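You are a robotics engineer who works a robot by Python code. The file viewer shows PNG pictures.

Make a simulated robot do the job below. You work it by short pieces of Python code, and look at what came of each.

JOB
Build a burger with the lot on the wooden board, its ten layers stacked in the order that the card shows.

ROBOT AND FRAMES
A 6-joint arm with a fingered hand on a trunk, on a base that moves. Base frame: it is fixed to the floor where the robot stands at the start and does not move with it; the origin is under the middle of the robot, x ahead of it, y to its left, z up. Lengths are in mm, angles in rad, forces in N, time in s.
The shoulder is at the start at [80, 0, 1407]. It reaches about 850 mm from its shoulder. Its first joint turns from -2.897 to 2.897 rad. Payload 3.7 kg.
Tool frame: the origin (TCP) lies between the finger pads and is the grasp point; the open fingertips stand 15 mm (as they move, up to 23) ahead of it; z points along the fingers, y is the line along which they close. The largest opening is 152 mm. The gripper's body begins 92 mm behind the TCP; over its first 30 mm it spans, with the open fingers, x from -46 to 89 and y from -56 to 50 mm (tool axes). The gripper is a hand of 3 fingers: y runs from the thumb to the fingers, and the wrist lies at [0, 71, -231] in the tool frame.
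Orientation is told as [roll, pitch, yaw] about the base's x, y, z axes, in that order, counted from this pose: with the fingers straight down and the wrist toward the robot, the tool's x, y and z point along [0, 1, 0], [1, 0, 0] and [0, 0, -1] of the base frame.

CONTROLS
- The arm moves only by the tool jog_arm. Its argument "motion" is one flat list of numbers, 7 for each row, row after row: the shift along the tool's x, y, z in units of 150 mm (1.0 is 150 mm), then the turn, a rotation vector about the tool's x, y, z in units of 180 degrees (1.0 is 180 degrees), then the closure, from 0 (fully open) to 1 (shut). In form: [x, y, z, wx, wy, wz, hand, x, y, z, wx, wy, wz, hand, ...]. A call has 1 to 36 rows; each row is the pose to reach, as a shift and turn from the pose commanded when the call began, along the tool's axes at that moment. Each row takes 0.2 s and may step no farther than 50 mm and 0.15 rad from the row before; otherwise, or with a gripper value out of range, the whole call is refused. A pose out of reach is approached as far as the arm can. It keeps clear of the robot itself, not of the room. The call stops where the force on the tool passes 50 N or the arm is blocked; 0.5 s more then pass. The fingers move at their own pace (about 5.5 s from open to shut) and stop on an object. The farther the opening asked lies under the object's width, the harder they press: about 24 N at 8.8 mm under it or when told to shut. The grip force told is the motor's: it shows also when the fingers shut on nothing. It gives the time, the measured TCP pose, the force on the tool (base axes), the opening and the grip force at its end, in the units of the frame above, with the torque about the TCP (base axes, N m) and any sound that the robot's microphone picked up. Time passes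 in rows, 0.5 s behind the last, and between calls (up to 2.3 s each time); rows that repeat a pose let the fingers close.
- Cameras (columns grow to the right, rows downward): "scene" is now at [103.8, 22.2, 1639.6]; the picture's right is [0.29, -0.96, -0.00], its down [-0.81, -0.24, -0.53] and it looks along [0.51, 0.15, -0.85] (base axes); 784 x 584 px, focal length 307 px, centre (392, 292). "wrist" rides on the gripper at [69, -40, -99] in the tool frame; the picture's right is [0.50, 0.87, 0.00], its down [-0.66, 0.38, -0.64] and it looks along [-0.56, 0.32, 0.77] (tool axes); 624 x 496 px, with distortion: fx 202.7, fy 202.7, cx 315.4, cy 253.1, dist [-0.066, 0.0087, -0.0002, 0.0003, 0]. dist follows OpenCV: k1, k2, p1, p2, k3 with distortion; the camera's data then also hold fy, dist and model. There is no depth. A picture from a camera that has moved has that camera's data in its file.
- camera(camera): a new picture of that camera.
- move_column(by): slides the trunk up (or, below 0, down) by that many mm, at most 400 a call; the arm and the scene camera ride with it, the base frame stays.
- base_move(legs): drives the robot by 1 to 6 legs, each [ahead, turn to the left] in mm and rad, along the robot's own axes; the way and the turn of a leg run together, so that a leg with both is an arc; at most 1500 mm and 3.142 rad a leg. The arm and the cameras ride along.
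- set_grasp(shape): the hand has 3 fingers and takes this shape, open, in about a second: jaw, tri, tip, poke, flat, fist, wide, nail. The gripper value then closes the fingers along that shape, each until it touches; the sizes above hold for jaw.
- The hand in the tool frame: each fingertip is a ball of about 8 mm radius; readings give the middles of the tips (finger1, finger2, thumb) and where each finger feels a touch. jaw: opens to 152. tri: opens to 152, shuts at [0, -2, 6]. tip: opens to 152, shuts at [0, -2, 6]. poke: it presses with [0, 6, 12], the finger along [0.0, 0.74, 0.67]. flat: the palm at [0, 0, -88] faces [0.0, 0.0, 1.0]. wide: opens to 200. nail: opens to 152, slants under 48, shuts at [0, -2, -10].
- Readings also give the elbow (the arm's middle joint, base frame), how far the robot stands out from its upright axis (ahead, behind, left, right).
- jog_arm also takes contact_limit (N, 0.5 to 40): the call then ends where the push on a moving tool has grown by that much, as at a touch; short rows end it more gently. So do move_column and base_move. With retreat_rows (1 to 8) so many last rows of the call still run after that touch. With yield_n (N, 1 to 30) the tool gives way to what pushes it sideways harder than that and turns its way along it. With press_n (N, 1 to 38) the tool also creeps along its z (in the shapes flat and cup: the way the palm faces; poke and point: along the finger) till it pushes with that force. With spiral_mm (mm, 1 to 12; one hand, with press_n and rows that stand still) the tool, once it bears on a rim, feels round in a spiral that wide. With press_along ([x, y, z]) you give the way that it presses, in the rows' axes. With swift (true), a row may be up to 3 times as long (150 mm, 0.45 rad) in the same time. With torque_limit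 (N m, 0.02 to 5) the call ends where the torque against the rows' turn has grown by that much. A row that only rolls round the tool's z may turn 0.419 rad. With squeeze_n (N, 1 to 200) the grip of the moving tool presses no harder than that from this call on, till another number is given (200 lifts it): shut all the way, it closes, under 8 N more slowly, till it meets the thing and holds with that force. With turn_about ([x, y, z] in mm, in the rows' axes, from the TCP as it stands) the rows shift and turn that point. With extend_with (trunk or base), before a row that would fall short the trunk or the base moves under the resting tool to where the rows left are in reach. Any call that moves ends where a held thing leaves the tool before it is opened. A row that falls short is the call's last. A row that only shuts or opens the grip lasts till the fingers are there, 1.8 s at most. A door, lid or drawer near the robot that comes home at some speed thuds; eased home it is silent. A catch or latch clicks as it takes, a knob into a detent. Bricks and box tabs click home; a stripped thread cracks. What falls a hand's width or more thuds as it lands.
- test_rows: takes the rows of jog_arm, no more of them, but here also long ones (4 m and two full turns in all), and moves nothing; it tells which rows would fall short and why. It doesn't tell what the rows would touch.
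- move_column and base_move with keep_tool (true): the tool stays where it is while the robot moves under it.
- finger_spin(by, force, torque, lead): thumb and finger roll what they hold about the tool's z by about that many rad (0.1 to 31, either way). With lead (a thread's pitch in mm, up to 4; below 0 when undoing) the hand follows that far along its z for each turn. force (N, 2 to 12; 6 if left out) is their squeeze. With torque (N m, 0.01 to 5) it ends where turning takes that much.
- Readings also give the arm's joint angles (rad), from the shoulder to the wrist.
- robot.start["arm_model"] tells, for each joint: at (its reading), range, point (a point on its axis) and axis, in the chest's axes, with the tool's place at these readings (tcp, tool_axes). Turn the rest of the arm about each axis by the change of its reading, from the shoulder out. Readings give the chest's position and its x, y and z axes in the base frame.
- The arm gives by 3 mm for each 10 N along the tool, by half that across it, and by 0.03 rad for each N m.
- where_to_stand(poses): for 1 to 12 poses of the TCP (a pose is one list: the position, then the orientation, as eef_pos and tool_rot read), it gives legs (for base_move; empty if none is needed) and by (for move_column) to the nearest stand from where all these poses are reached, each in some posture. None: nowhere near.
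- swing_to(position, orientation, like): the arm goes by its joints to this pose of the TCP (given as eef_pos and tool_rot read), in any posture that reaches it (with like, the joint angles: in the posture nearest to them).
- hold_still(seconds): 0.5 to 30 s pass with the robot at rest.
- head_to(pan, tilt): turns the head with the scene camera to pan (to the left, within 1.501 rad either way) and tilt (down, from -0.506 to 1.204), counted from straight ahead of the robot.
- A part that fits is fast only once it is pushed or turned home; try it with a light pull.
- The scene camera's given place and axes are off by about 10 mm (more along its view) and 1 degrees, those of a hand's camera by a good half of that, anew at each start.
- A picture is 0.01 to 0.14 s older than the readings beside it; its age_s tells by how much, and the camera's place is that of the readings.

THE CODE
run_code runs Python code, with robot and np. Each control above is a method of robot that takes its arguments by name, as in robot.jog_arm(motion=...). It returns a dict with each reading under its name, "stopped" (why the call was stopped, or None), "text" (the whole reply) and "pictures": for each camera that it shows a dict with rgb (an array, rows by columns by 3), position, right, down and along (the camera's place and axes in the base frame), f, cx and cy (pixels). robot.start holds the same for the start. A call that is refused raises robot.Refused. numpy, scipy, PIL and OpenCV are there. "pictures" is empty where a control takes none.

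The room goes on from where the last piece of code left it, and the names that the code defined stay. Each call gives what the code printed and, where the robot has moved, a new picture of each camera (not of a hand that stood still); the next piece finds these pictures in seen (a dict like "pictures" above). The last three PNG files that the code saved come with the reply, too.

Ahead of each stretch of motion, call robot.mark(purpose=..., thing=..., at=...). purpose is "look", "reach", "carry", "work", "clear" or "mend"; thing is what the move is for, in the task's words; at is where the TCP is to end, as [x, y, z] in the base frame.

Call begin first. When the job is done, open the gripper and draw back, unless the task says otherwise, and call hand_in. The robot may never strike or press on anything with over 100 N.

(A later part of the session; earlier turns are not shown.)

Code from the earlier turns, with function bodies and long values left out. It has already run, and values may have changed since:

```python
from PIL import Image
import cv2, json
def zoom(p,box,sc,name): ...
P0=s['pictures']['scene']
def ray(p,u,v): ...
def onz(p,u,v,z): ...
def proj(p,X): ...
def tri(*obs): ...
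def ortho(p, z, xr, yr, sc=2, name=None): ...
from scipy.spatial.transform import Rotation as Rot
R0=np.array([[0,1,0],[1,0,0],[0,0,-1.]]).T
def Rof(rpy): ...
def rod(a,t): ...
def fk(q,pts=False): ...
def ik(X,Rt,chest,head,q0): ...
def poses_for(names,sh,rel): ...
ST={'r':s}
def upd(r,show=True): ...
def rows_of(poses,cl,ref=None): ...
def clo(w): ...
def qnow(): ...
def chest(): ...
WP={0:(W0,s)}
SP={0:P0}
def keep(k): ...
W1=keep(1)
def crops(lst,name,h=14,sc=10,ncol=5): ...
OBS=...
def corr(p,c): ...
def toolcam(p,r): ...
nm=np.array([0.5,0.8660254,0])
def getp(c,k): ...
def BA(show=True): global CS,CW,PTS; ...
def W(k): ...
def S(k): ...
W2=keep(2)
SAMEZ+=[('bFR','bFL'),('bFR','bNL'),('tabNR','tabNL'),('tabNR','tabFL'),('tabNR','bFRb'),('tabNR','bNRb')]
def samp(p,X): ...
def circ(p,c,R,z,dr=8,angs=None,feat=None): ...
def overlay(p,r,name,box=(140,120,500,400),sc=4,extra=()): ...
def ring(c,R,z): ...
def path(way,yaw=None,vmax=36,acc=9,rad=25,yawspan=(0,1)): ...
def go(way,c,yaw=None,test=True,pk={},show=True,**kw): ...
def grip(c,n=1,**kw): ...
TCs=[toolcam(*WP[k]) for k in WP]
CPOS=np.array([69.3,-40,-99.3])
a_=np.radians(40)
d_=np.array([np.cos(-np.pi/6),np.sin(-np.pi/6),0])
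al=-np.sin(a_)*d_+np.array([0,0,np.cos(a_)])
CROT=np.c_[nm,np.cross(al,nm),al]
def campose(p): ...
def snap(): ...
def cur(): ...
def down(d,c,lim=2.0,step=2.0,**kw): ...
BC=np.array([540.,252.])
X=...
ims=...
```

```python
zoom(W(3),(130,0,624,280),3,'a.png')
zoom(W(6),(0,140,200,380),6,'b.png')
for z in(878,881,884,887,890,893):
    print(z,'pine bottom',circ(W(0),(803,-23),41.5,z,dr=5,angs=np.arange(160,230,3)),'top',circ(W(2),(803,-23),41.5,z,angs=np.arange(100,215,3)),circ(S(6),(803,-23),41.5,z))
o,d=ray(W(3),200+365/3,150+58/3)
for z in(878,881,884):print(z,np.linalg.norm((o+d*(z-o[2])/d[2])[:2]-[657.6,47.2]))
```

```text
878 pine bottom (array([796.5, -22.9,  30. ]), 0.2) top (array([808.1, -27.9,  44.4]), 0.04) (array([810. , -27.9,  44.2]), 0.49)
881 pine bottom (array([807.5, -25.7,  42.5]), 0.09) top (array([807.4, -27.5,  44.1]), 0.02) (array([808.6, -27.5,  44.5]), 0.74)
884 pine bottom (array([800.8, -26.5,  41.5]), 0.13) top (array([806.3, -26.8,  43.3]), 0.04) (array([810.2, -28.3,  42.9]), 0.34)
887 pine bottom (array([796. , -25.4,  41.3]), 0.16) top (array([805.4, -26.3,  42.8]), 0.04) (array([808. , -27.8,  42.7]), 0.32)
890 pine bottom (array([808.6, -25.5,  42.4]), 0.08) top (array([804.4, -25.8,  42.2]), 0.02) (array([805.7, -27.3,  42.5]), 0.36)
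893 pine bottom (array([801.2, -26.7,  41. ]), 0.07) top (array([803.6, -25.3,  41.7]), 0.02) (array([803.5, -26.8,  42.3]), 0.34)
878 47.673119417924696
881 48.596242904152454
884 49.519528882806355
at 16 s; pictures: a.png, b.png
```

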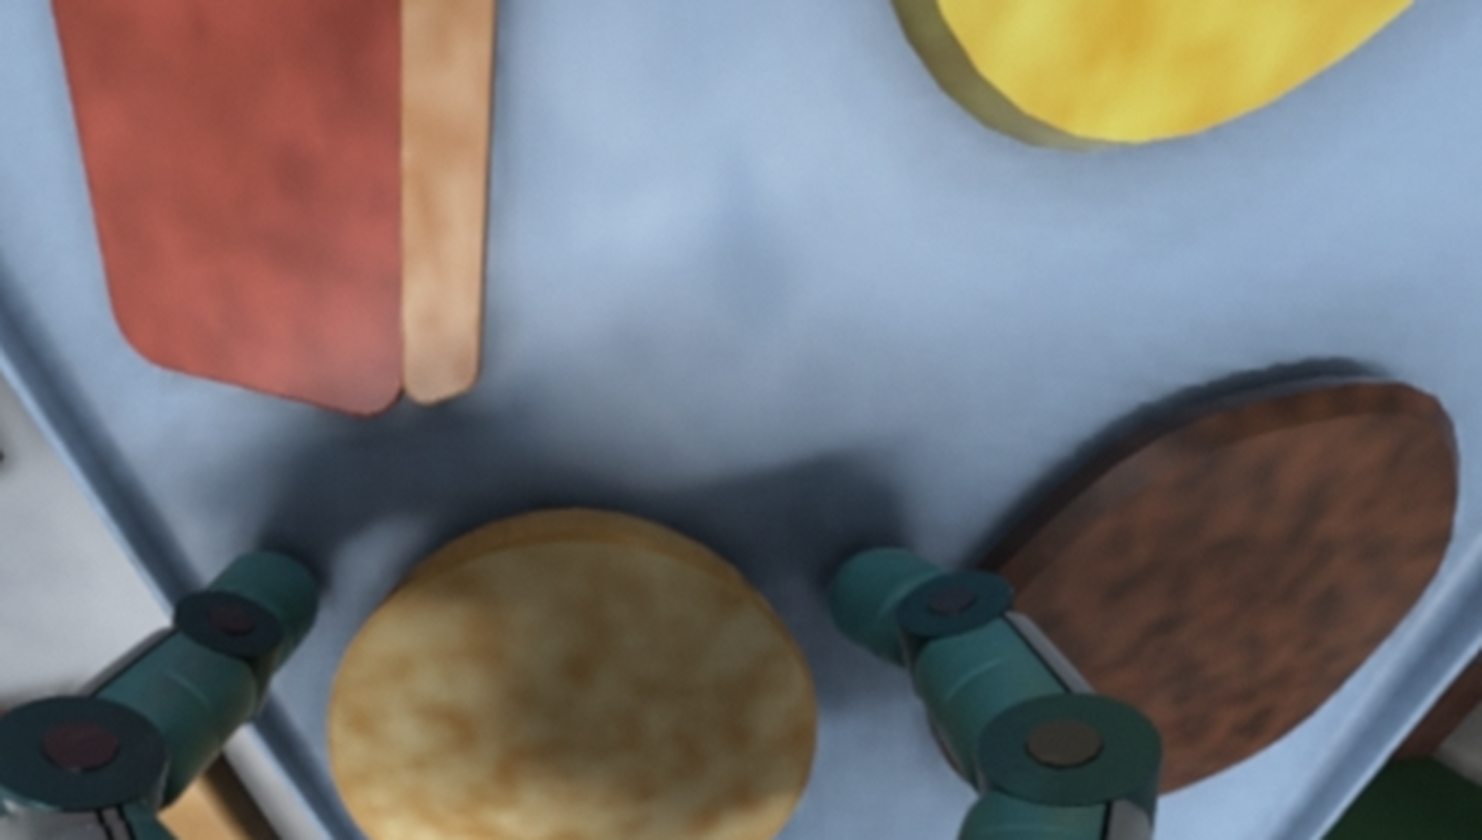

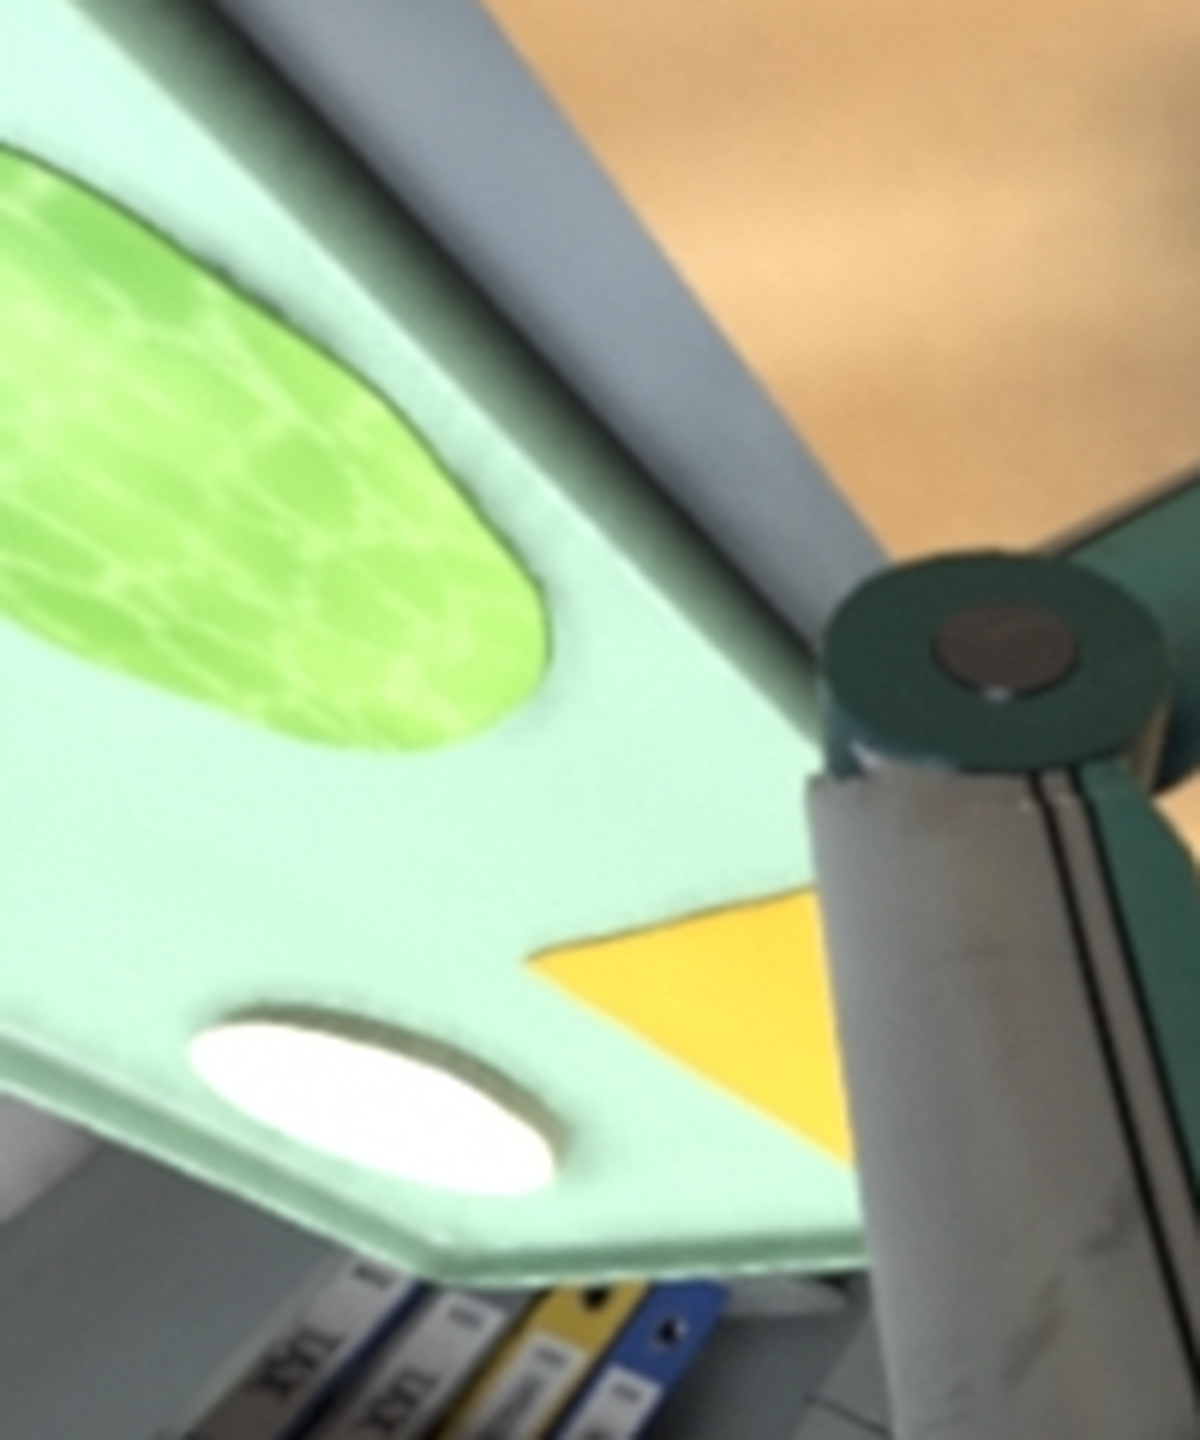

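```python
r=upd(robot.jog_arm(motion=[0,0,2/150,0,0,0,clo(85),0,0,3.8/150,0,0,0,clo(85)]));print(cur()[0])
for z in(890,893,896):
    print(z,circ(W(2),(685,-83),50,z),circ(W(1),(685,-83),50,z),circ(S(6),(685,-83),50,z),circ(W(3),(685,-83),50,z))
ortho(W(2),892,(580,800),(-200,30),4,'a.png');
```

```text
{'t': 17.1, 'stopped': None, 'eef_pos': [539.8, 252.8, 912.8], 'tool_rot': [0.003, -0.003, -2.05], 'ft_force': [-0.6, -0.7, 9.3], 'torque': [-0.17, 0.18, 0.04], 'width': 93.2, 'grip_force': 6.7, 'fingertips': [[45.1, 26.2, 6.0], [-47.2, 27.3, 5.9], [-0.2, -55.8, 6.4]], 'joint angles': [-0.054, 0.012, 0.0, 1.984, 0.394, -1.419, 2.557], 'chest position': [170.6, 33.2, 1405.9]}
   ['touch: [[43.0, 26.1, 10.8], [-46.2, 25.5, 11.7], [-0.7, -50.0, 3.7]]', "joints allow a turn about the tool's z of: [0.349, -1.047]"]
[539.49735935 252.19356289 912.31778614]
890 (array([685.9, -82.9,  50.4]), 0.59) (array([685.7, -82. ,  50.3]), 0.46) (array([684.7, -84.8,  51. ]), 0.79) (array([686.5, -80.8,  52. ]), 1.65)
893 (array([686.5, -81.6,  49.7]), 0.54) (array([683.4, -84.2,  49.6]), 0.41) (array([682.9, -84.1,  50.8]), 0.79) (array([684.9, -79.5,  49.2]), 0.91)
896 (array([687.3, -80.2,  49. ]), 0.59) (array([681. , -86.3,  49. ]), 0.43) (array([681.1, -83.4,  50.6]), 0.85) (array([686.4, -76.4,  48.2]), 0.95)
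at 17 s; pictures: scene, wrist, a.png
```

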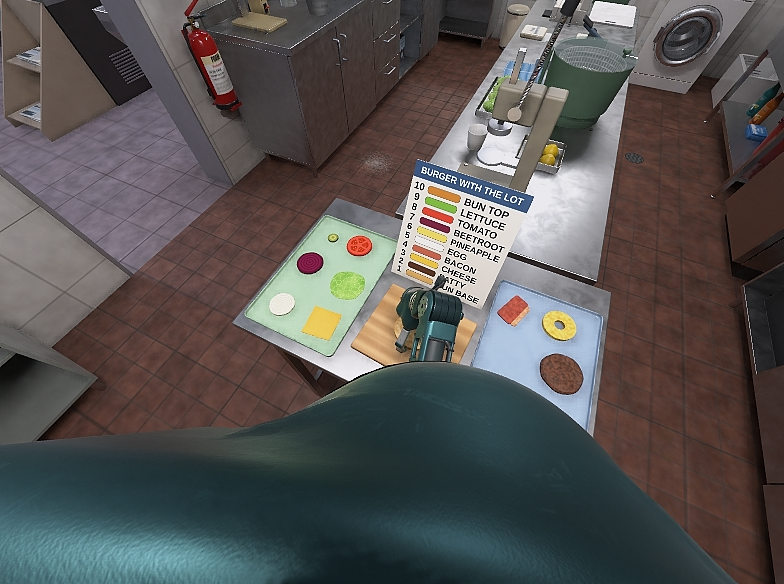

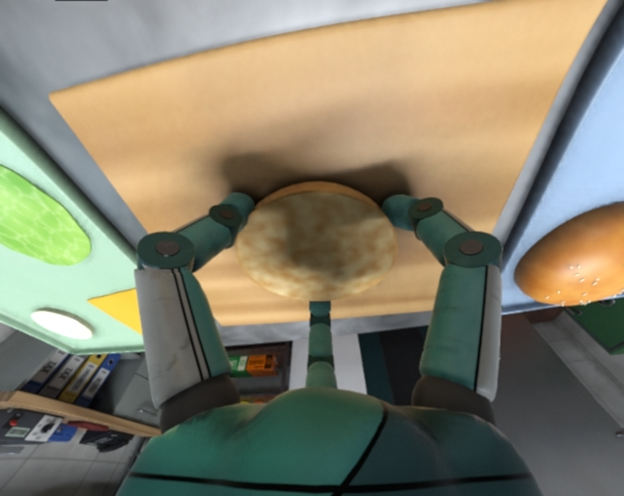

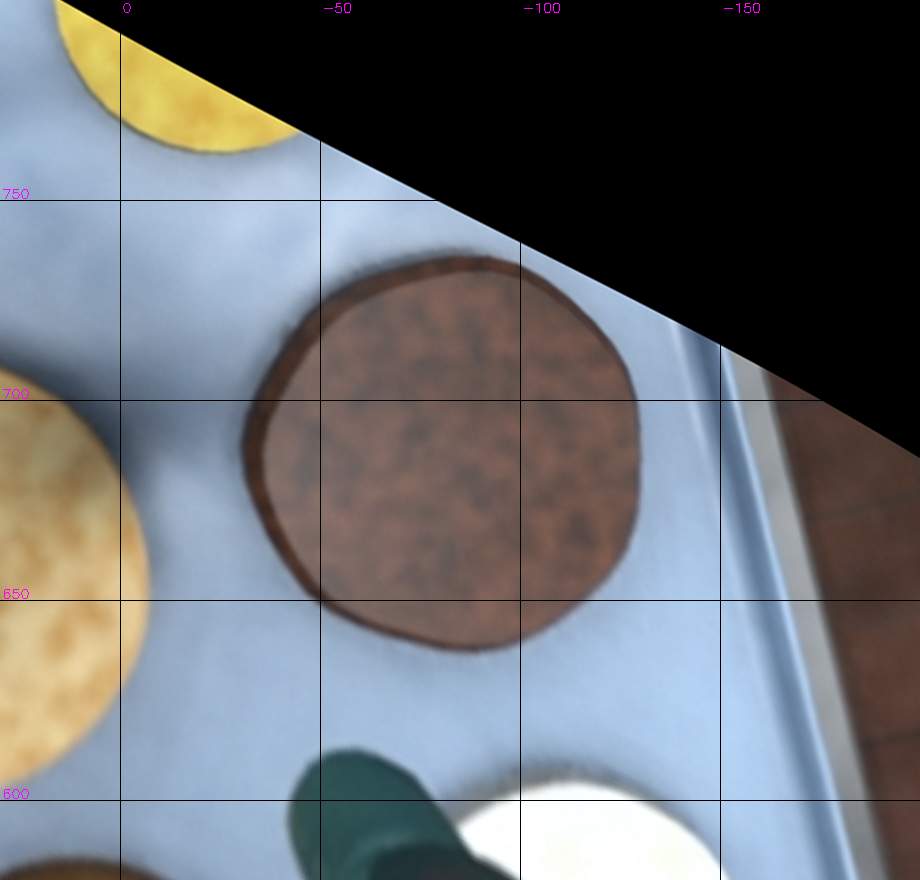

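```python
keep(7)
print(proj(W(3),PTS['bNR']),proj(W(3),PTS['cBR']),proj(W(6),PTS['bNL']),proj(W(3),PTS['bNL']))
crops([(WP[6][0],50,94),(WP[6][0],217,325),(WP[3][0],275,367),(WP[3][0],128,157),(WP[3][0],264.5,130),(W2,263.5,136.5),(W1,45,209),(W2,216.5,37),(SP[6],510,324),(SP[6],527,305),(WP[6][0],87,300),(WP[3][0],32,349),(SP[6],315.5,306),(P0,260,289),(SP[6],611,291),(SP[6],340.5,315),(P0,289,289),(WP[3][0],57,345),(SP[6],329,342),(SP[6],303,332)],'a.png')
```

```text
[[274.88288221 364.13990221]] [[126.66689837 153.33025168]] [[221.58913866 325.17340782]] [[122.07345538 369.18242283]]
at 17 s; pictures: a.png
```

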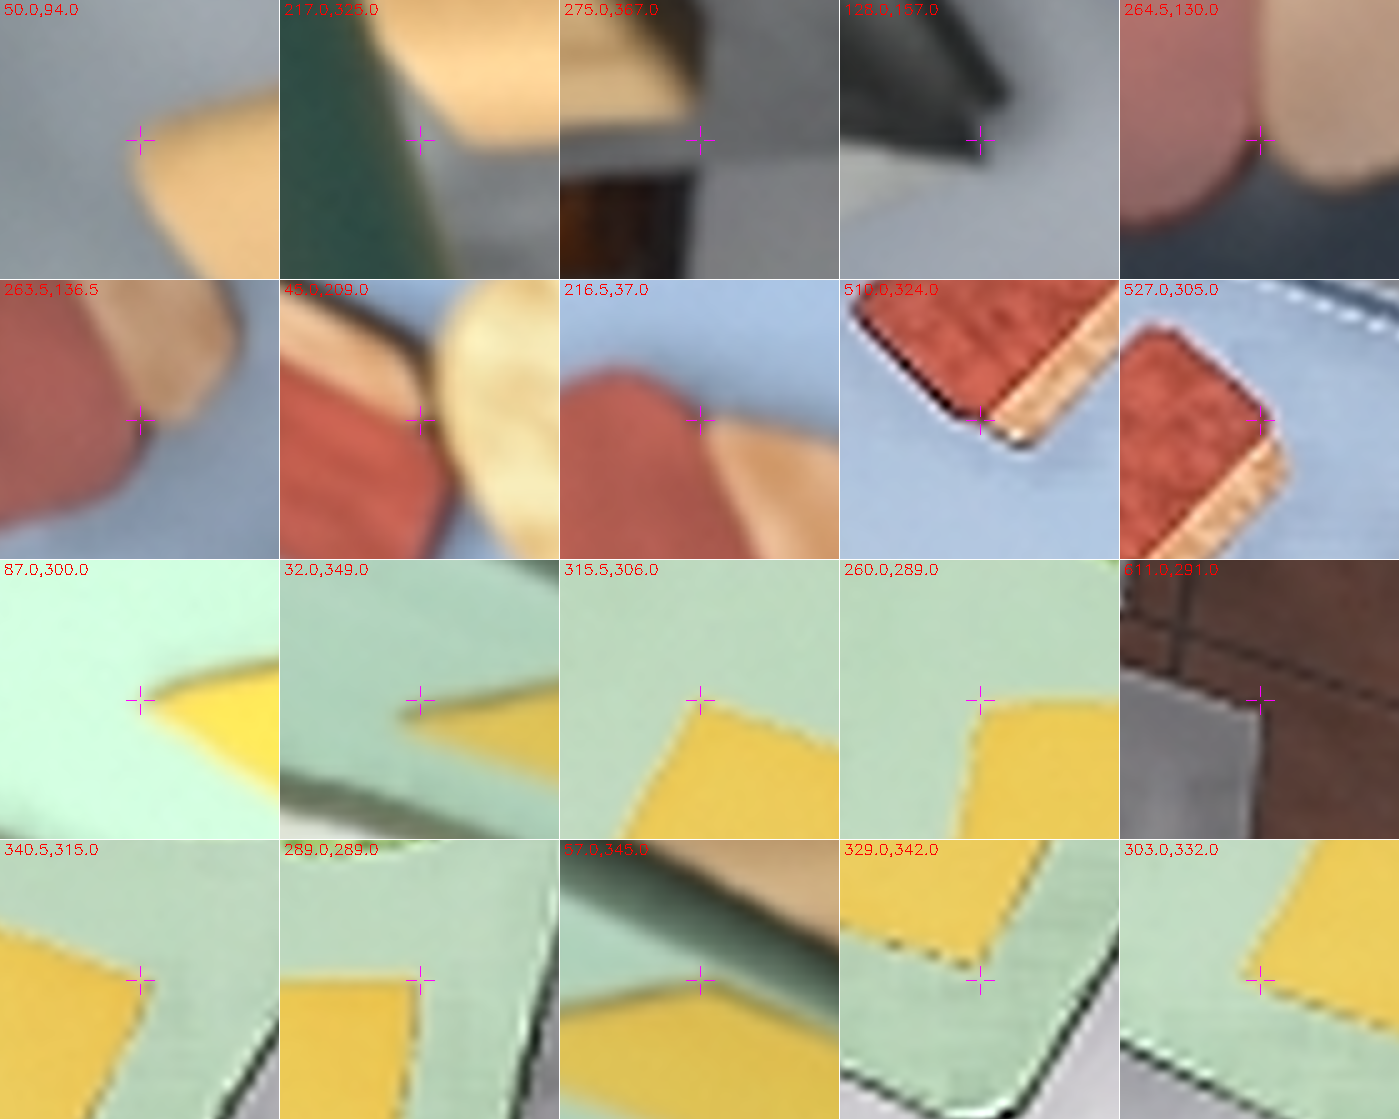

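```python
OBS['bFL'].append(('w',6,48.5,94.5));OBS['bNL'].append(('w',6,221,326.3));OBS['bNR'].append(('w',3,275,364.8))
OBS['bacN']=[('w',3,264.2,129),('w',2,263.5,136.2),('w',1,46,209.8),('s',6,510.5,324)]
OBS['bacF']=[('w',2,216.6,37),('s',6,528.5,306)]
OBS['chFL']=[('w',6,87,300.5),('w',3,29.7,351),('s',6,315.2,306),('s',0,259.7,289.1)]
OBS['chFR']=[('w',3,57.3,345.8),('s',6,341.7,315.1),('s',0,289,288.9)]
OBS['chNR']=[('s',6,328.7,340.6),('s',0,285.2,313.3)];OBS['chNL']=[('s',6,301,331.6),('s',0,255.1,315)]
OBS['tabFR'].append(('s',6,611.2,292.3))
OBS['yolk']=OBS['yolk'][:3]
for n in('bFRb','bNRb'): del OBS[n]
SAMEZ=[p for p in SAMEZ if p[1] not in('bFRb','bNRb')]+[('chFL','chFR'),('chFL','chNR'),('chFL','chNL'),('bacN','bacF')]
BA()
```

```text
CW [-2.3 -3.5 -5.4] [ 0.04 -0.44  0.18] CS [-1.  13.1  4.4] [-0.36 -0.09 -0.04] rms 0.55
tabNR [ 477.8 -229.9  878.1] [0.4 0.5 4.6] [ 0.2 -0.1  0.1  0.2  0.3  0. ]
yolk [ 555.4 -114.9  890.4] [0.5 0.4 4.7] [-0.1  0.1  0.1 -0.  -0.8 -0.3]
bFR [668.7 141.7 891.1] [0.7 0.9 4.6] [ 0.4  0.   0.7  0.3 -0.8  0.1  0.5  0.4]
bNR [453.9 105.6 891. ] [0.9 0.7 4.6] [-0.   0.5 -0.1 -0.4  0.4  0.1 -0.  -0.3]
cBR [717.8 158.4 882.3] [1.3 1.4 4.8] [ 0.   0.1  0.1 -0.4 -0.   0.2]
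cBL [658.4 432.2 882.4] [1.5 1.9 4.8] [ 0.5 -0.2 -0.1 -0.3  0.3 -0.4]
pick [641.7 660.9 884. ] [1.3 2.6 5. ] [ 0.4 -0.1 -0.1 -0.1 -0.1  0.1  0.3 -0.2]
seed [543.8 -24.9 911.6] [0.4 0.4 4.6] [-0.1 -0.1 -0.1 -0.8  0.1 -0.1]
seed2 [553.4 -19.3 910.6] [0.4 0.4 4.6] [-0.1  0.  -0.1 -0.4 -0.1  0.1]
tabFR [1007.5  -98.4  878.2] [2.9 1.  4.6] [-0.1 -0.1  0.1 -0.1 -0.1 -0.1]
led [ -90.1 -193.   231.6] [13.7  2.2 19.8] [-0.1 -0.  -0.1 -0.1]
bFL [623.8 396.3 890.9] [0.5 1.1 4.6] [ 0.4  0.4  0.6  0.2 -0.2  0.1]
bNL [408.4 360.2 891.3] [1.2 0.9 4.6] [-0.5 -0.2 -0.6 -0.3  0.5 -0.4]
tabNL [254.5 656.6 878.1] [1.8 2.3 4.6] [-0.   0.4 -0.1 -0.4]
tabFL [783.5 789.3 878.1] [3.  3.1 4.6] [ 0.1  0.1 -0.1 -0.1]
cTL [ 785.   457.8 1177.4] [13.2  9.1 11.1] [ 0.1  0.1 -0.2 -0. ]
cTR [ 849.5  187.8 1172.9] [14.7  3.3 11.2] [-0. -0.  0. -0.]
bacN [728.3  75.6 885.3] [0.4 0.5 4.6] [-0.  -0.4  0.6  1.8 -0.3 -0.3 -0.  -0. ]
bacF [807.4  63.9 885.4] [0.5 0.7 4.6] [-0.  -0.1 -0.4  0.4]
chFL [432.8 520.3 881.2] [1.2 1.4 4.7] [ 0.3 -0.3 -0.9  0.4 -0.2  0.4  0.4  1. ]
chFR [460.  442.6 881.3] [1.2 1.4 4.7] [-0.2 -0.2  0.1  0.4 -0.1  0.2]
chNR [385.9 416.8 881.2] [1.5 1.6 4.7] [ 0.2  0.1 -0.2 -0. ]
chNL [357.  492.4 881.2] [1.5 1.8 4.7] [ 0.  -0.1  0.   0.1]
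[-0.  -0.8 -0.   0.8 -0.  -0.   0.   0.  -0.9 -0.1  0.1 -0.1  0.4 -0.4
  0.   0.  -0.1  0.  -0.  -0.1 -0.6 -0.9 -1.3  0.1 -0.6  0.3 -0.1  1.3
  0.4 -0.4 -0.1 -0. ]
at 17 s; pictures: none, as the robot has not moved
```

```python
robot.mark(purpose='clear',thing='bun base',at=[540,252,914])
r=upd(robot.jog_arm(motion=[0,0,-4.5/150,0,0,0,clo(113)]*3))
WP[8]=(snap(),ST['r']);print(cur()[0])
assert r['width']>105
robot.mark(purpose='reach',thing='patty',at=[686,-82.5,902])
X=cur()[0]
go([[X[0],X[1],960],[686,-82.5,960],[686,-82.5,922]],clo(113),yaw=-3.13)
```

```text
{'t': 18.2, 'stopped': None, 'eef_pos': [539.8, 252.9, 913.8], 'tool_rot': [0.003, -0.002, -2.052], 'ft_force': [0.5, -0.9, -0.2], 'torque': [0.01, 0.0, -0.01], 'width': 108.9, 'grip_force': 0.1, 'fingertips': [[54.9, 32.2, 6.6], [-55.1, 32.2, 6.2], [0.3, -66.3, 5.9]], 'joint angles': [-0.054, 0.01, 0.0, 1.993, 0.394, -1.422, 2.56], 'chest position': [171.1, 33.4, 1405.9]}
   ['mean force: [0.12, -0.01, -0.18]', "joints allow a turn about the tool's z of: [0.349, -1.047]"]
[538.65455822 252.83168441 912.35431476]
{'t': 21.9, 'stopped': None, 'eef_pos': [687.8, -82.0, 923.2], 'tool_rot': [0.001, -0.001, -3.123], 'ft_force': [-0.3, 0.7, -0.5], 'torque': [0.03, 0.01, -0.02], 'width': 113.4, 'grip_force': 0.0, 'fingertips': [[56.4, 32.6, 6.8], [-55.1, 32.2, 6.2], [0.1, -65.3, 5.7]], 'joint angles': [0.775, 0.325, 0.0, 1.602, 0.262, -1.279, 2.754], 'chest position': [171.1, 33.1, 1405.9]}
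   ["joints allow a turn about the tool's z of: [0.175, -1.571]"]
at 22 s; pictures: scene, wrist
```

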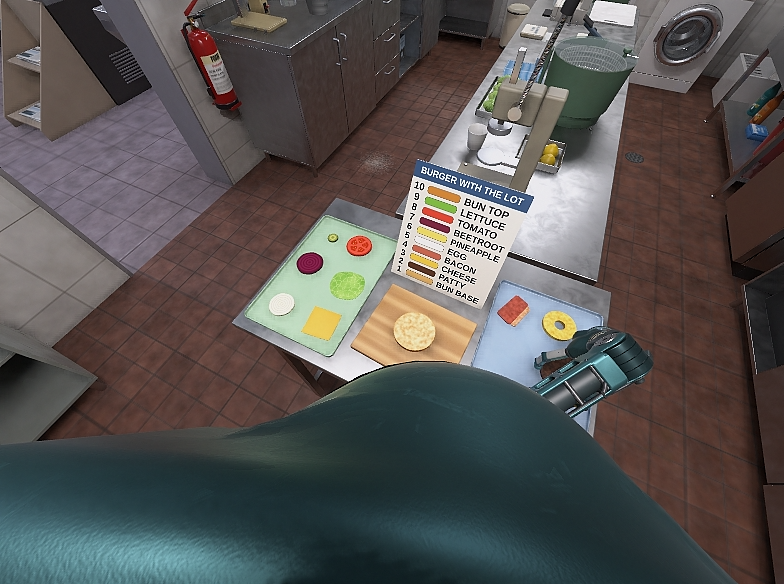

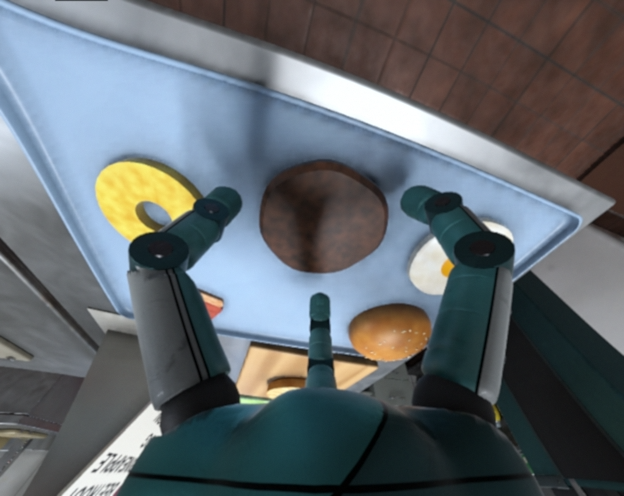

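```python
keep(9);print(cur()[0])
for z in(909,912,915):print(z,circ(S(9),(540,254),52,z),circ(W(8),(540,254),52,z,dr=6))
print(circ(W(9),(686,-82.5),50,891),circ(W(2),(686,-82.5),50,891))
def topview(k,z,c,h,name,sc=4,tips=True,cam=None):
    im=ortho(cam if cam is not None else W(k),z,(c[0]-h,c[0]+h),(c[1]-h,c[1]+h),sc)
    X0,R=campose(WP[k][0])
    px=lambda X:(int(round((c[1]+h-X[1])*sc)),int(round((c[0]+h-X[0])*sc)))
    if tips:
        for t in WP[k][1]['fingertips']:
            cv2.circle(im,px(X0+R@np.array(t)),8*sc,(255,0,255),1)
    cv2.drawMarker(im,px(c),(255,0,0),cv2.MARKER_CROSS,20,1)
    if name: Image.fromarray(im).save(name)
    return im
topview(9,887,(686,-82.5),110,'a.png')
Image.fromarray(np.hstack([topview(8,912,(540,254),80,None),topview(9,912,(540,254),80,None,cam=S(9))])).save('b.png')
```

```text
[686.88414774 -83.41151308 924.24849252]
909 (array([539.8, 255.6,  53. ]), 0.39) (array([536. , 255. ,  54.8]), 0.8)
912 (array([538.6, 254.9,  52.8]), 0.35) (array([538.6, 254.8,  53.1]), 0.88)
915 (array([537.4, 254.2,  52.6]), 0.29) (array([541.1, 255.1,  51.6]), 0.84)
(array([684.4, -84.4,  50.6]), 0.62) (array([685.9, -83.2,  50.3]), 0.62)
at 22 s; pictures: a.png, b.png
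```

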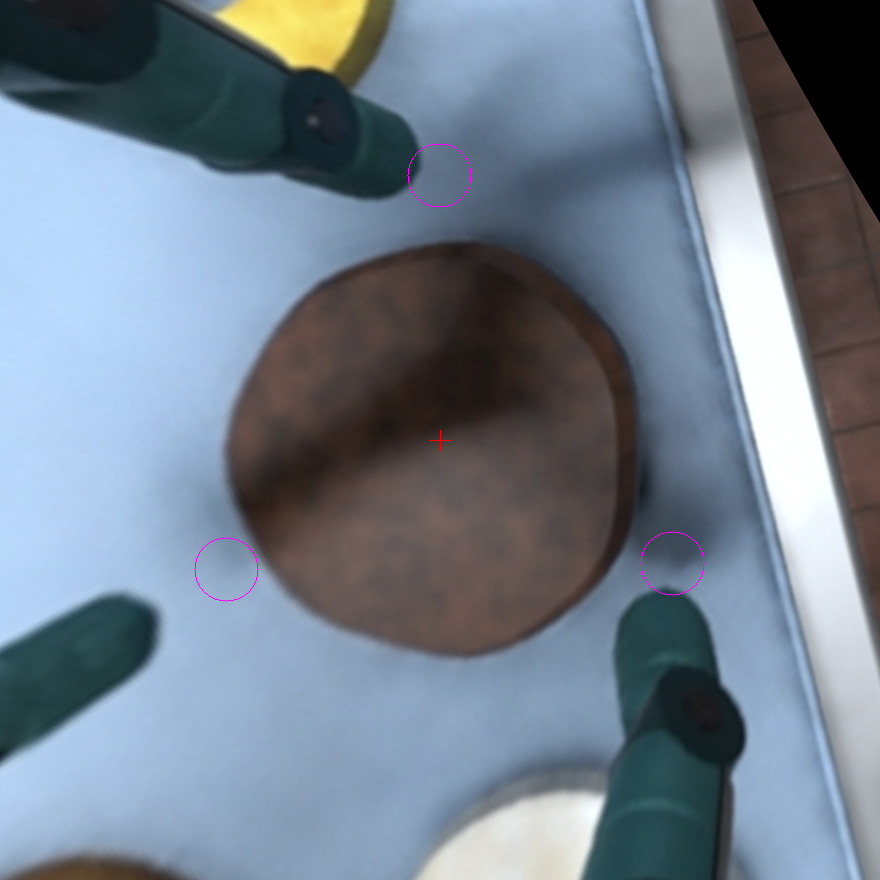

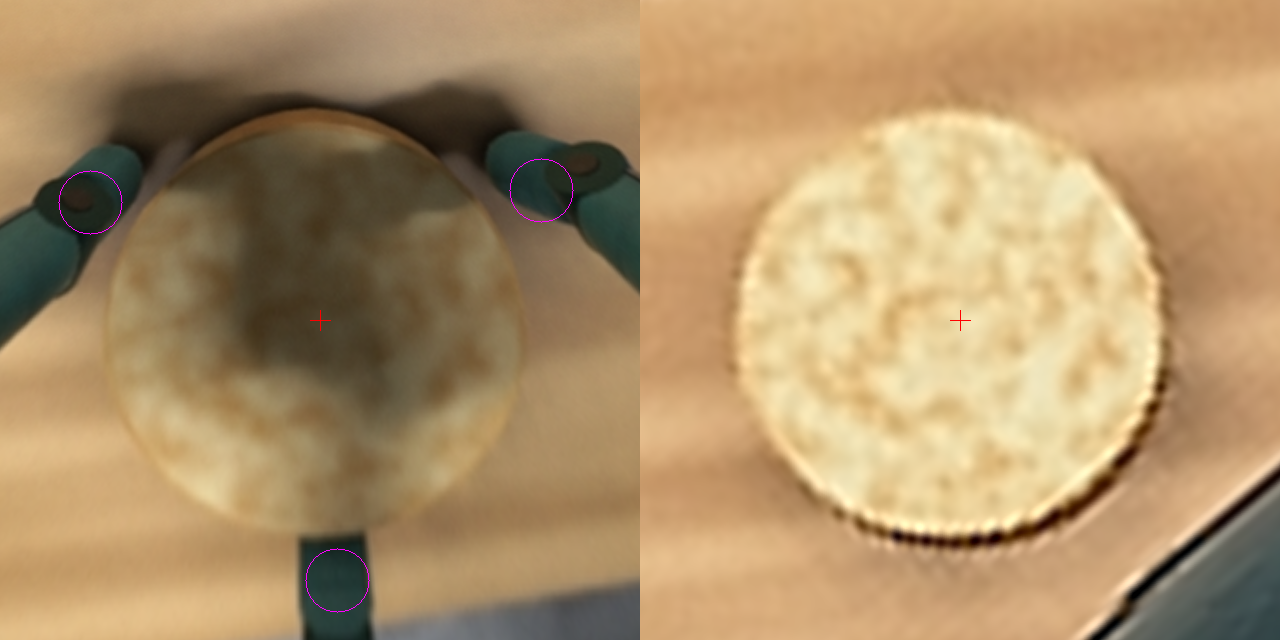

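```python
BC=np.array([538.6,254.8])
def cur():
    if ST.get('pt')!=id(ST['r']): snap()
    return 0.65*ST['pose'][0]+0.35*np.array(ST['r']['eef_pos']),ST['pose'][1].copy()
go([[685.3,-82.6,901.5]],clo(113),pk=dict(vmax=10,acc=5))
r=grip(clo(80),1,squeeze_n=4.5);print(cur()[0])
```

```text
{'t': 23.1, 'stopped': None, 'eef_pos': [686.1, -80.2, 899.8], 'tool_rot': [0.001, -0.001, -3.123], 'ft_force': [-0.2, 0.0, 0.7], 'torque': [-0.03, 0.02, 0.01], 'width': 113.4, 'grip_force': 0.1, 'fingertips': [[55.8, 32.6, 6.7], [-55.1, 32.2, 6.2], [0.1, -65.3, 5.7]], 'joint angles': [0.773, 0.311, 0.0, 1.538, 0.267, -1.201, 2.731], 'chest position': [170.8, 33.1, 1405.9]}
   ['touch: [[59.0, 35.3, 16.3], [-59.2, 32.9, 14.7], -]', "joints allow a turn about the tool's z of: [0.175, -1.92]"]
{'t': 24.4, 'stopped': None, 'eef_pos': [686.1, -80.1, 900.2], 'tool_rot': [0.001, -0.001, -3.123], 'ft_force': [-0.1, 0.1, 1.7], 'torque': [-0.05, 0.05, -0.02], 'width': 95.8, 'grip_force': 4.2, 'fingertips': [[47.8, 27.5, 5.9], [-45.5, 27.1, 5.3], [-0.3, -57.2, 6.7]], 'joint angles': [0.773, 0.311, 0.0, 1.538, 0.267, -1.203, 2.733], 'chest position': [170.8, 33.2, 1405.9]}
   ['mean force: [-0.03, -0.29, 0.94]', 'touch: [[44.5, 25.3, 10.2], [-41.0, 23.3, 7.3], [-0.7, -51.4, 6.3]]', "joints allow a turn about the tool's z of: [0.175, -1.92]"]
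[685.90208511 -80.92038667 900.60976608]
at 24 s; pictures: scene, wrist
```

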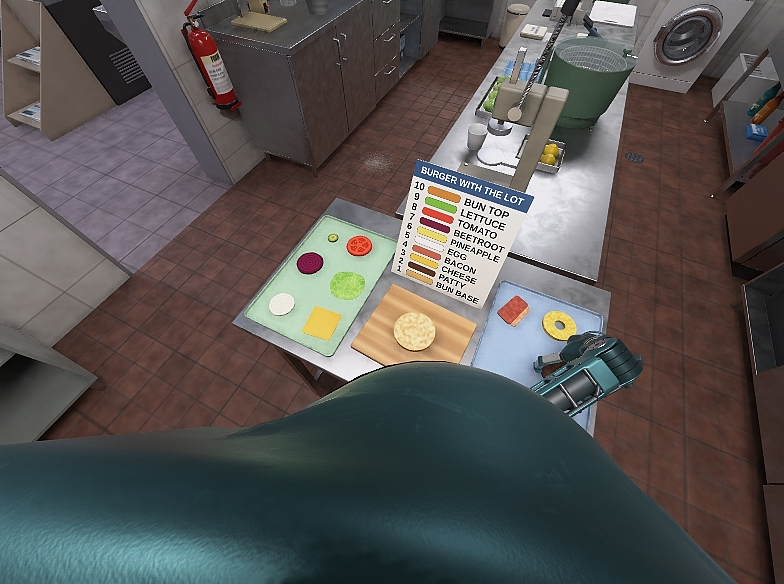

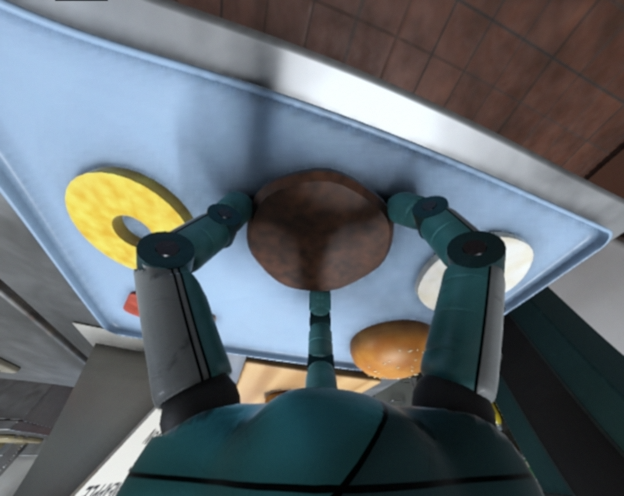

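```python
keep(10)
def inhand(k,z,R,**kw):
    X,Rt=campose(WP[k][0]);c,e=circ(W(k),X[:2],R,z,**kw);print('circle',c,e,'tcp',X.round(1))
    return Rt.T@np.array([c[0]-X[0],c[1]-X[1],0])
o=inhand(10,891,50);print(o)
yw=-2.15;T=BC-(Rof([0,0,yw])@o)[:2]
robot.mark(purpose='carry',thing='patty',at=[T[0],T[1],934])
X=cur()[0]
go([[X[0],X[1],968],[*T,968],[*T,942]],clo(80),yaw=yw,pk=dict(acc=7,vmax=35))
```

```text
circle [686.6 -82.   49.9] 0.86 tcp [685.8 -81.4 900.8]
[ 0.6538789  -0.79152186 -0.00215004]
{'t': 28.1, 'stopped': None, 'eef_pos': [540.0, 255.5, 941.1], 'tool_rot': [0.007, 0.006, -2.152], 'ft_force': [-0.1, 0.1, -0.6], 'torque': [-0.02, 0.01, 0.0], 'width': 95.1, 'grip_force': 4.8, 'fingertips': [[48.2, 27.8, 6.5], [-46.1, 25.0, 5.5], [-0.3, -57.2, 6.7]], 'joint angles': [-0.079, 0.03, 0.0, 2.082, 0.321, -1.477, 2.702], 'chest position': [171.1, 33.3, 1405.9]}
   ['touch: [[41.8, 24.7, 6.6], [-39.3, 23.1, 5.9], [-0.4, -51.0, 6.9]]', "joints allow a turn about the tool's z of: [0.175, -1.047]"]
at 28 s; pictures: scene, wrist
```

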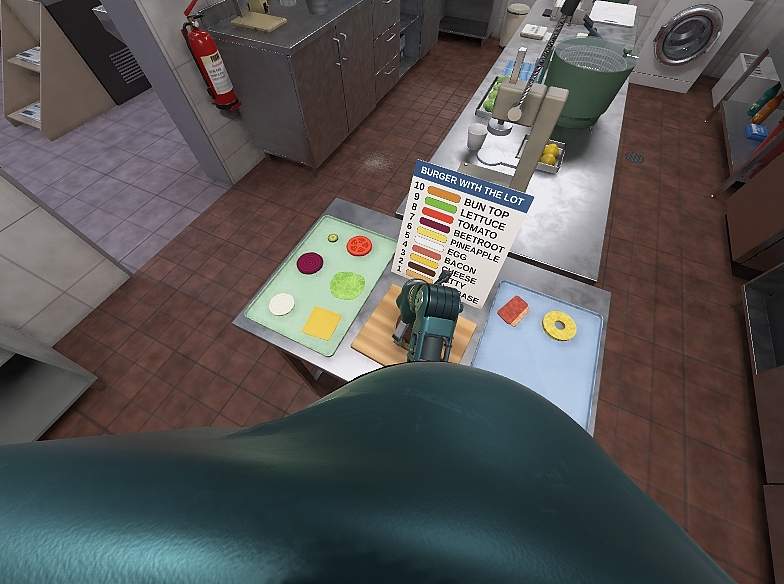

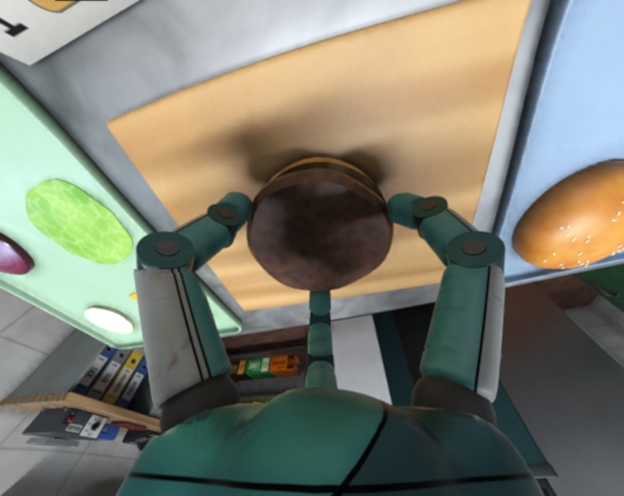

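```python
keep(11);print(cur()[0])
def lower_to(T,c,lim=2.0,step=2.5,yaw=None):
    X,R=cur();T=np.array(T,float);n=int(np.ceil((X[2]-T[2])/step))
    Rt=Rof([0,0,ST['r']['tool_rot'][2] if yaw is None else yaw])
    P=[(np.r_[X[:2]+(T[:2]-X[:2])*min(1,i/2),X[2]+(T[2]-X[2])*i/n],Rt) for i in range(1,n+1)]
    r=upd(robot.jog_arm(motion=rows_of(P,c),contact_limit=lim));print('  at',cur()[0].round(1));return r
r=lower_to([*T,931],clo(80))
robot.mark(purpose='clear',thing='patty',at=[T[0],T[1],934])
r=grip(clo(114))
WP[12]=(snap(),ST['r'])
assert r['width']>106
CH=np.array([408.9,468.])
robot.mark(purpose='reach',thing='cheese',at=[*CH,905])
X=cur()[0]
P=path([[X[0],X[1],985],[*CH,985],[*CH,930]],yaw=-1.23,vmax=30,acc=7)
cl=[clo(114) if (i<len(P)/2 and p[0][2]<962) else clo(40) for i,p in enumerate(P)]
m=rows_of(P,cl);tt=robot.test_rows(motion=m)['text'];assert tt.startswith('every'),tt
r=upd(robot.jog_arm(motion=m))
```

```text
[540.07674242 254.73490917 941.40944387]
{'t': 29.9, 'stopped': "stopped in row 5: the force on the tool changed by as much as was asked; the commanded pose now lies on the row's line, as far along as the tool got", 'eef_pos': [538.7, 254.6, 932.4], 'tool_rot': [-0.003, 0.002, -2.153], 'ft_force': [0.6, 0.1, -0.6], 'torque': [-0.01, 0.0, 0.02], 'width': 95.1, 'grip_force': 4.7, 'fingertips': [[48.9, 28.3, 5.6], [-46.1, 25.0, 5.5], [0.0, -57.3, 7.3]], 'joint angles': [-0.077, 0.019, 0.0, 2.059, 0.328, -1.454, 2.695], 'chest position': [171.2, 33.4, 1405.9]}
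   ['touch: [[42.4, 24.7, 6.0], [-39.8, 22.9, 5.9], [-1.5, -50.8, 6.9]]', "joints allow a turn about the tool's z of: [0.175, -1.047]", "stopped in row 5: the force on the tool changed by as much as was asked; the commanded pose now lies on the row's line, as far along as the tool got"]
  at [538.  254.4 933.4]
{'t': 31.3, 'stopped': None, 'eef_pos': [538.5, 254.5, 932.3], 'tool_rot': [-0.005, 0.002, -2.153], 'ft_force': [0.4, 0.3, -0.8], 'torque': [-0.03, 0.01, -0.01], 'width': 112.7, 'grip_force': 0.0, 'fingertips': [[55.5, 32.5, 5.6], [-55.4, 32.3, 6.2], [-0.2, -65.0, 7.6]], 'joint angles': [-0.077, 0.019, 0.0, 2.059, 0.328, -1.454, 2.695], 'chest position': [171.0, 33.3, 1405.9]}
   ['mean force: [-0.01, 0.02, 0.02]', "joints allow a turn about the tool's z of: [0.175, -1.047]"]
{'t': 34.8, 'stopped': None, 'eef_pos': [408.7, 468.8, 926.6], 'tool_rot': [0.0, -0.008, -1.233], 'ft_force': [-0.1, 0.7, 0.5], 'torque': [-0.01, -0.01, 0.02], 'width': 39.5, 'grip_force': 0.0, 'fingertips': [[24.4, 13.8, 5.9], [-24.0, 14.2, 6.1], [-0.4, -29.1, 5.3]], 'joint angles': [-0.67, 0.291, 0.0, 1.676, 0.497, -1.477, 2.377], 'chest position': [171.1, 33.5, 1405.9]}
   ["joints allow a turn about the tool's z of: [0.524, -1.047]"]
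at 35 s; pictures: scene, wrist
```

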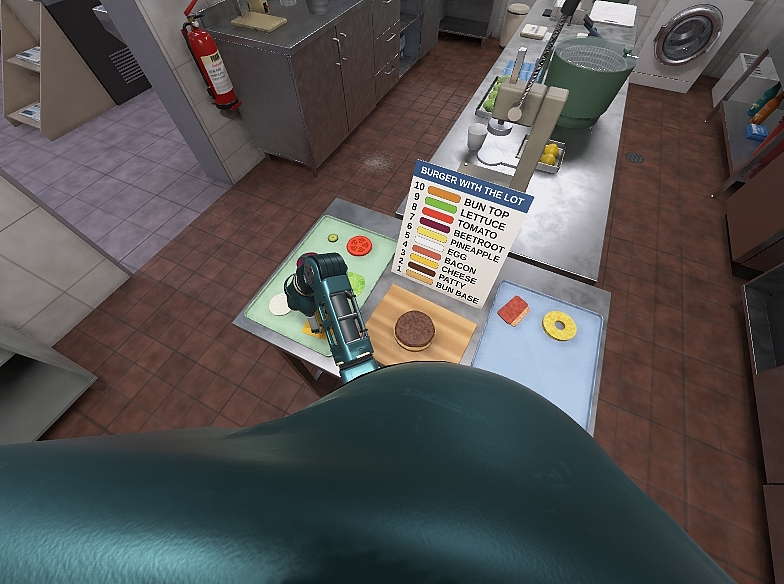

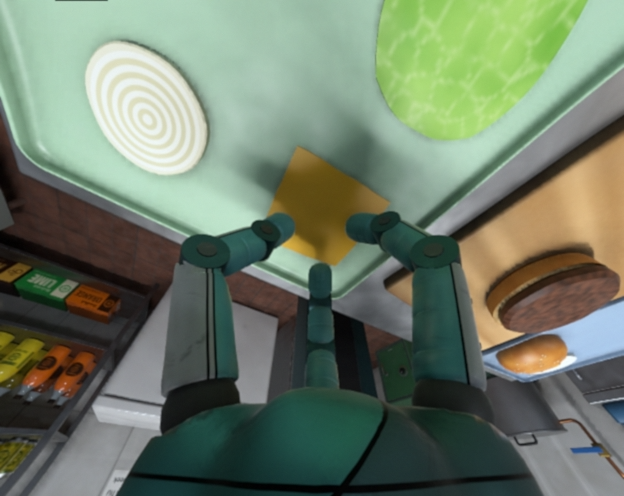

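```python
keep(13)
def cur():
    if ST.get('pt')!=id(ST['r']): snap()
    e=0.5*Rot.from_matrix(ST['pose'][1]@R0.T).as_euler('xyz');t=np.array(ST['r']['tool_rot'])
    return 0.6*ST['pose'][0]+0.4*np.array(ST['r']['eef_pos']),Rof([0.5*(e[0]+t[0]/2),0.5*(e[1]+t[1]/2),t[2]])
print(cur()[0],Rot.from_matrix(ST['pose'][1]@R0.T).as_euler('xyz'))
zoom(W(13),(240,120,420,300),6,'a.png')
zoom(W(13),(460,220,624,380),7,'b.png')
for uv in[(299,146),(390,203),(334,266)]:print(onz(W(13),*uv,881).round(1))
for z in (921,924,927):print(z,circ(S(13),BC,50,z,dr=5),circ(W(12),BC,50,z,dr=5))
```

```text
[407.92372494 467.11319018 928.21024937] [-2.51608017e-04 -9.05607825e-03 -1.23203110e+00]
[432.8 516.9 881. ]
[459.1 438.5 881. ]
[382.  412.8 881. ]
921 (array([539.6, 255.4,  50.7]), 0.53) (array([537. , 255. ,  51.7]), 0.88)
924 (array([538.3, 254.7,  50.5]), 0.5) (array([539.3, 254.9,  50.3]), 0.91)
927 (array([537.1, 254. ,  50.3]), 0.52) (array([541.7, 254.8,  49. ]), 0.86)
at 35 s; pictures: a.png, b.png
```

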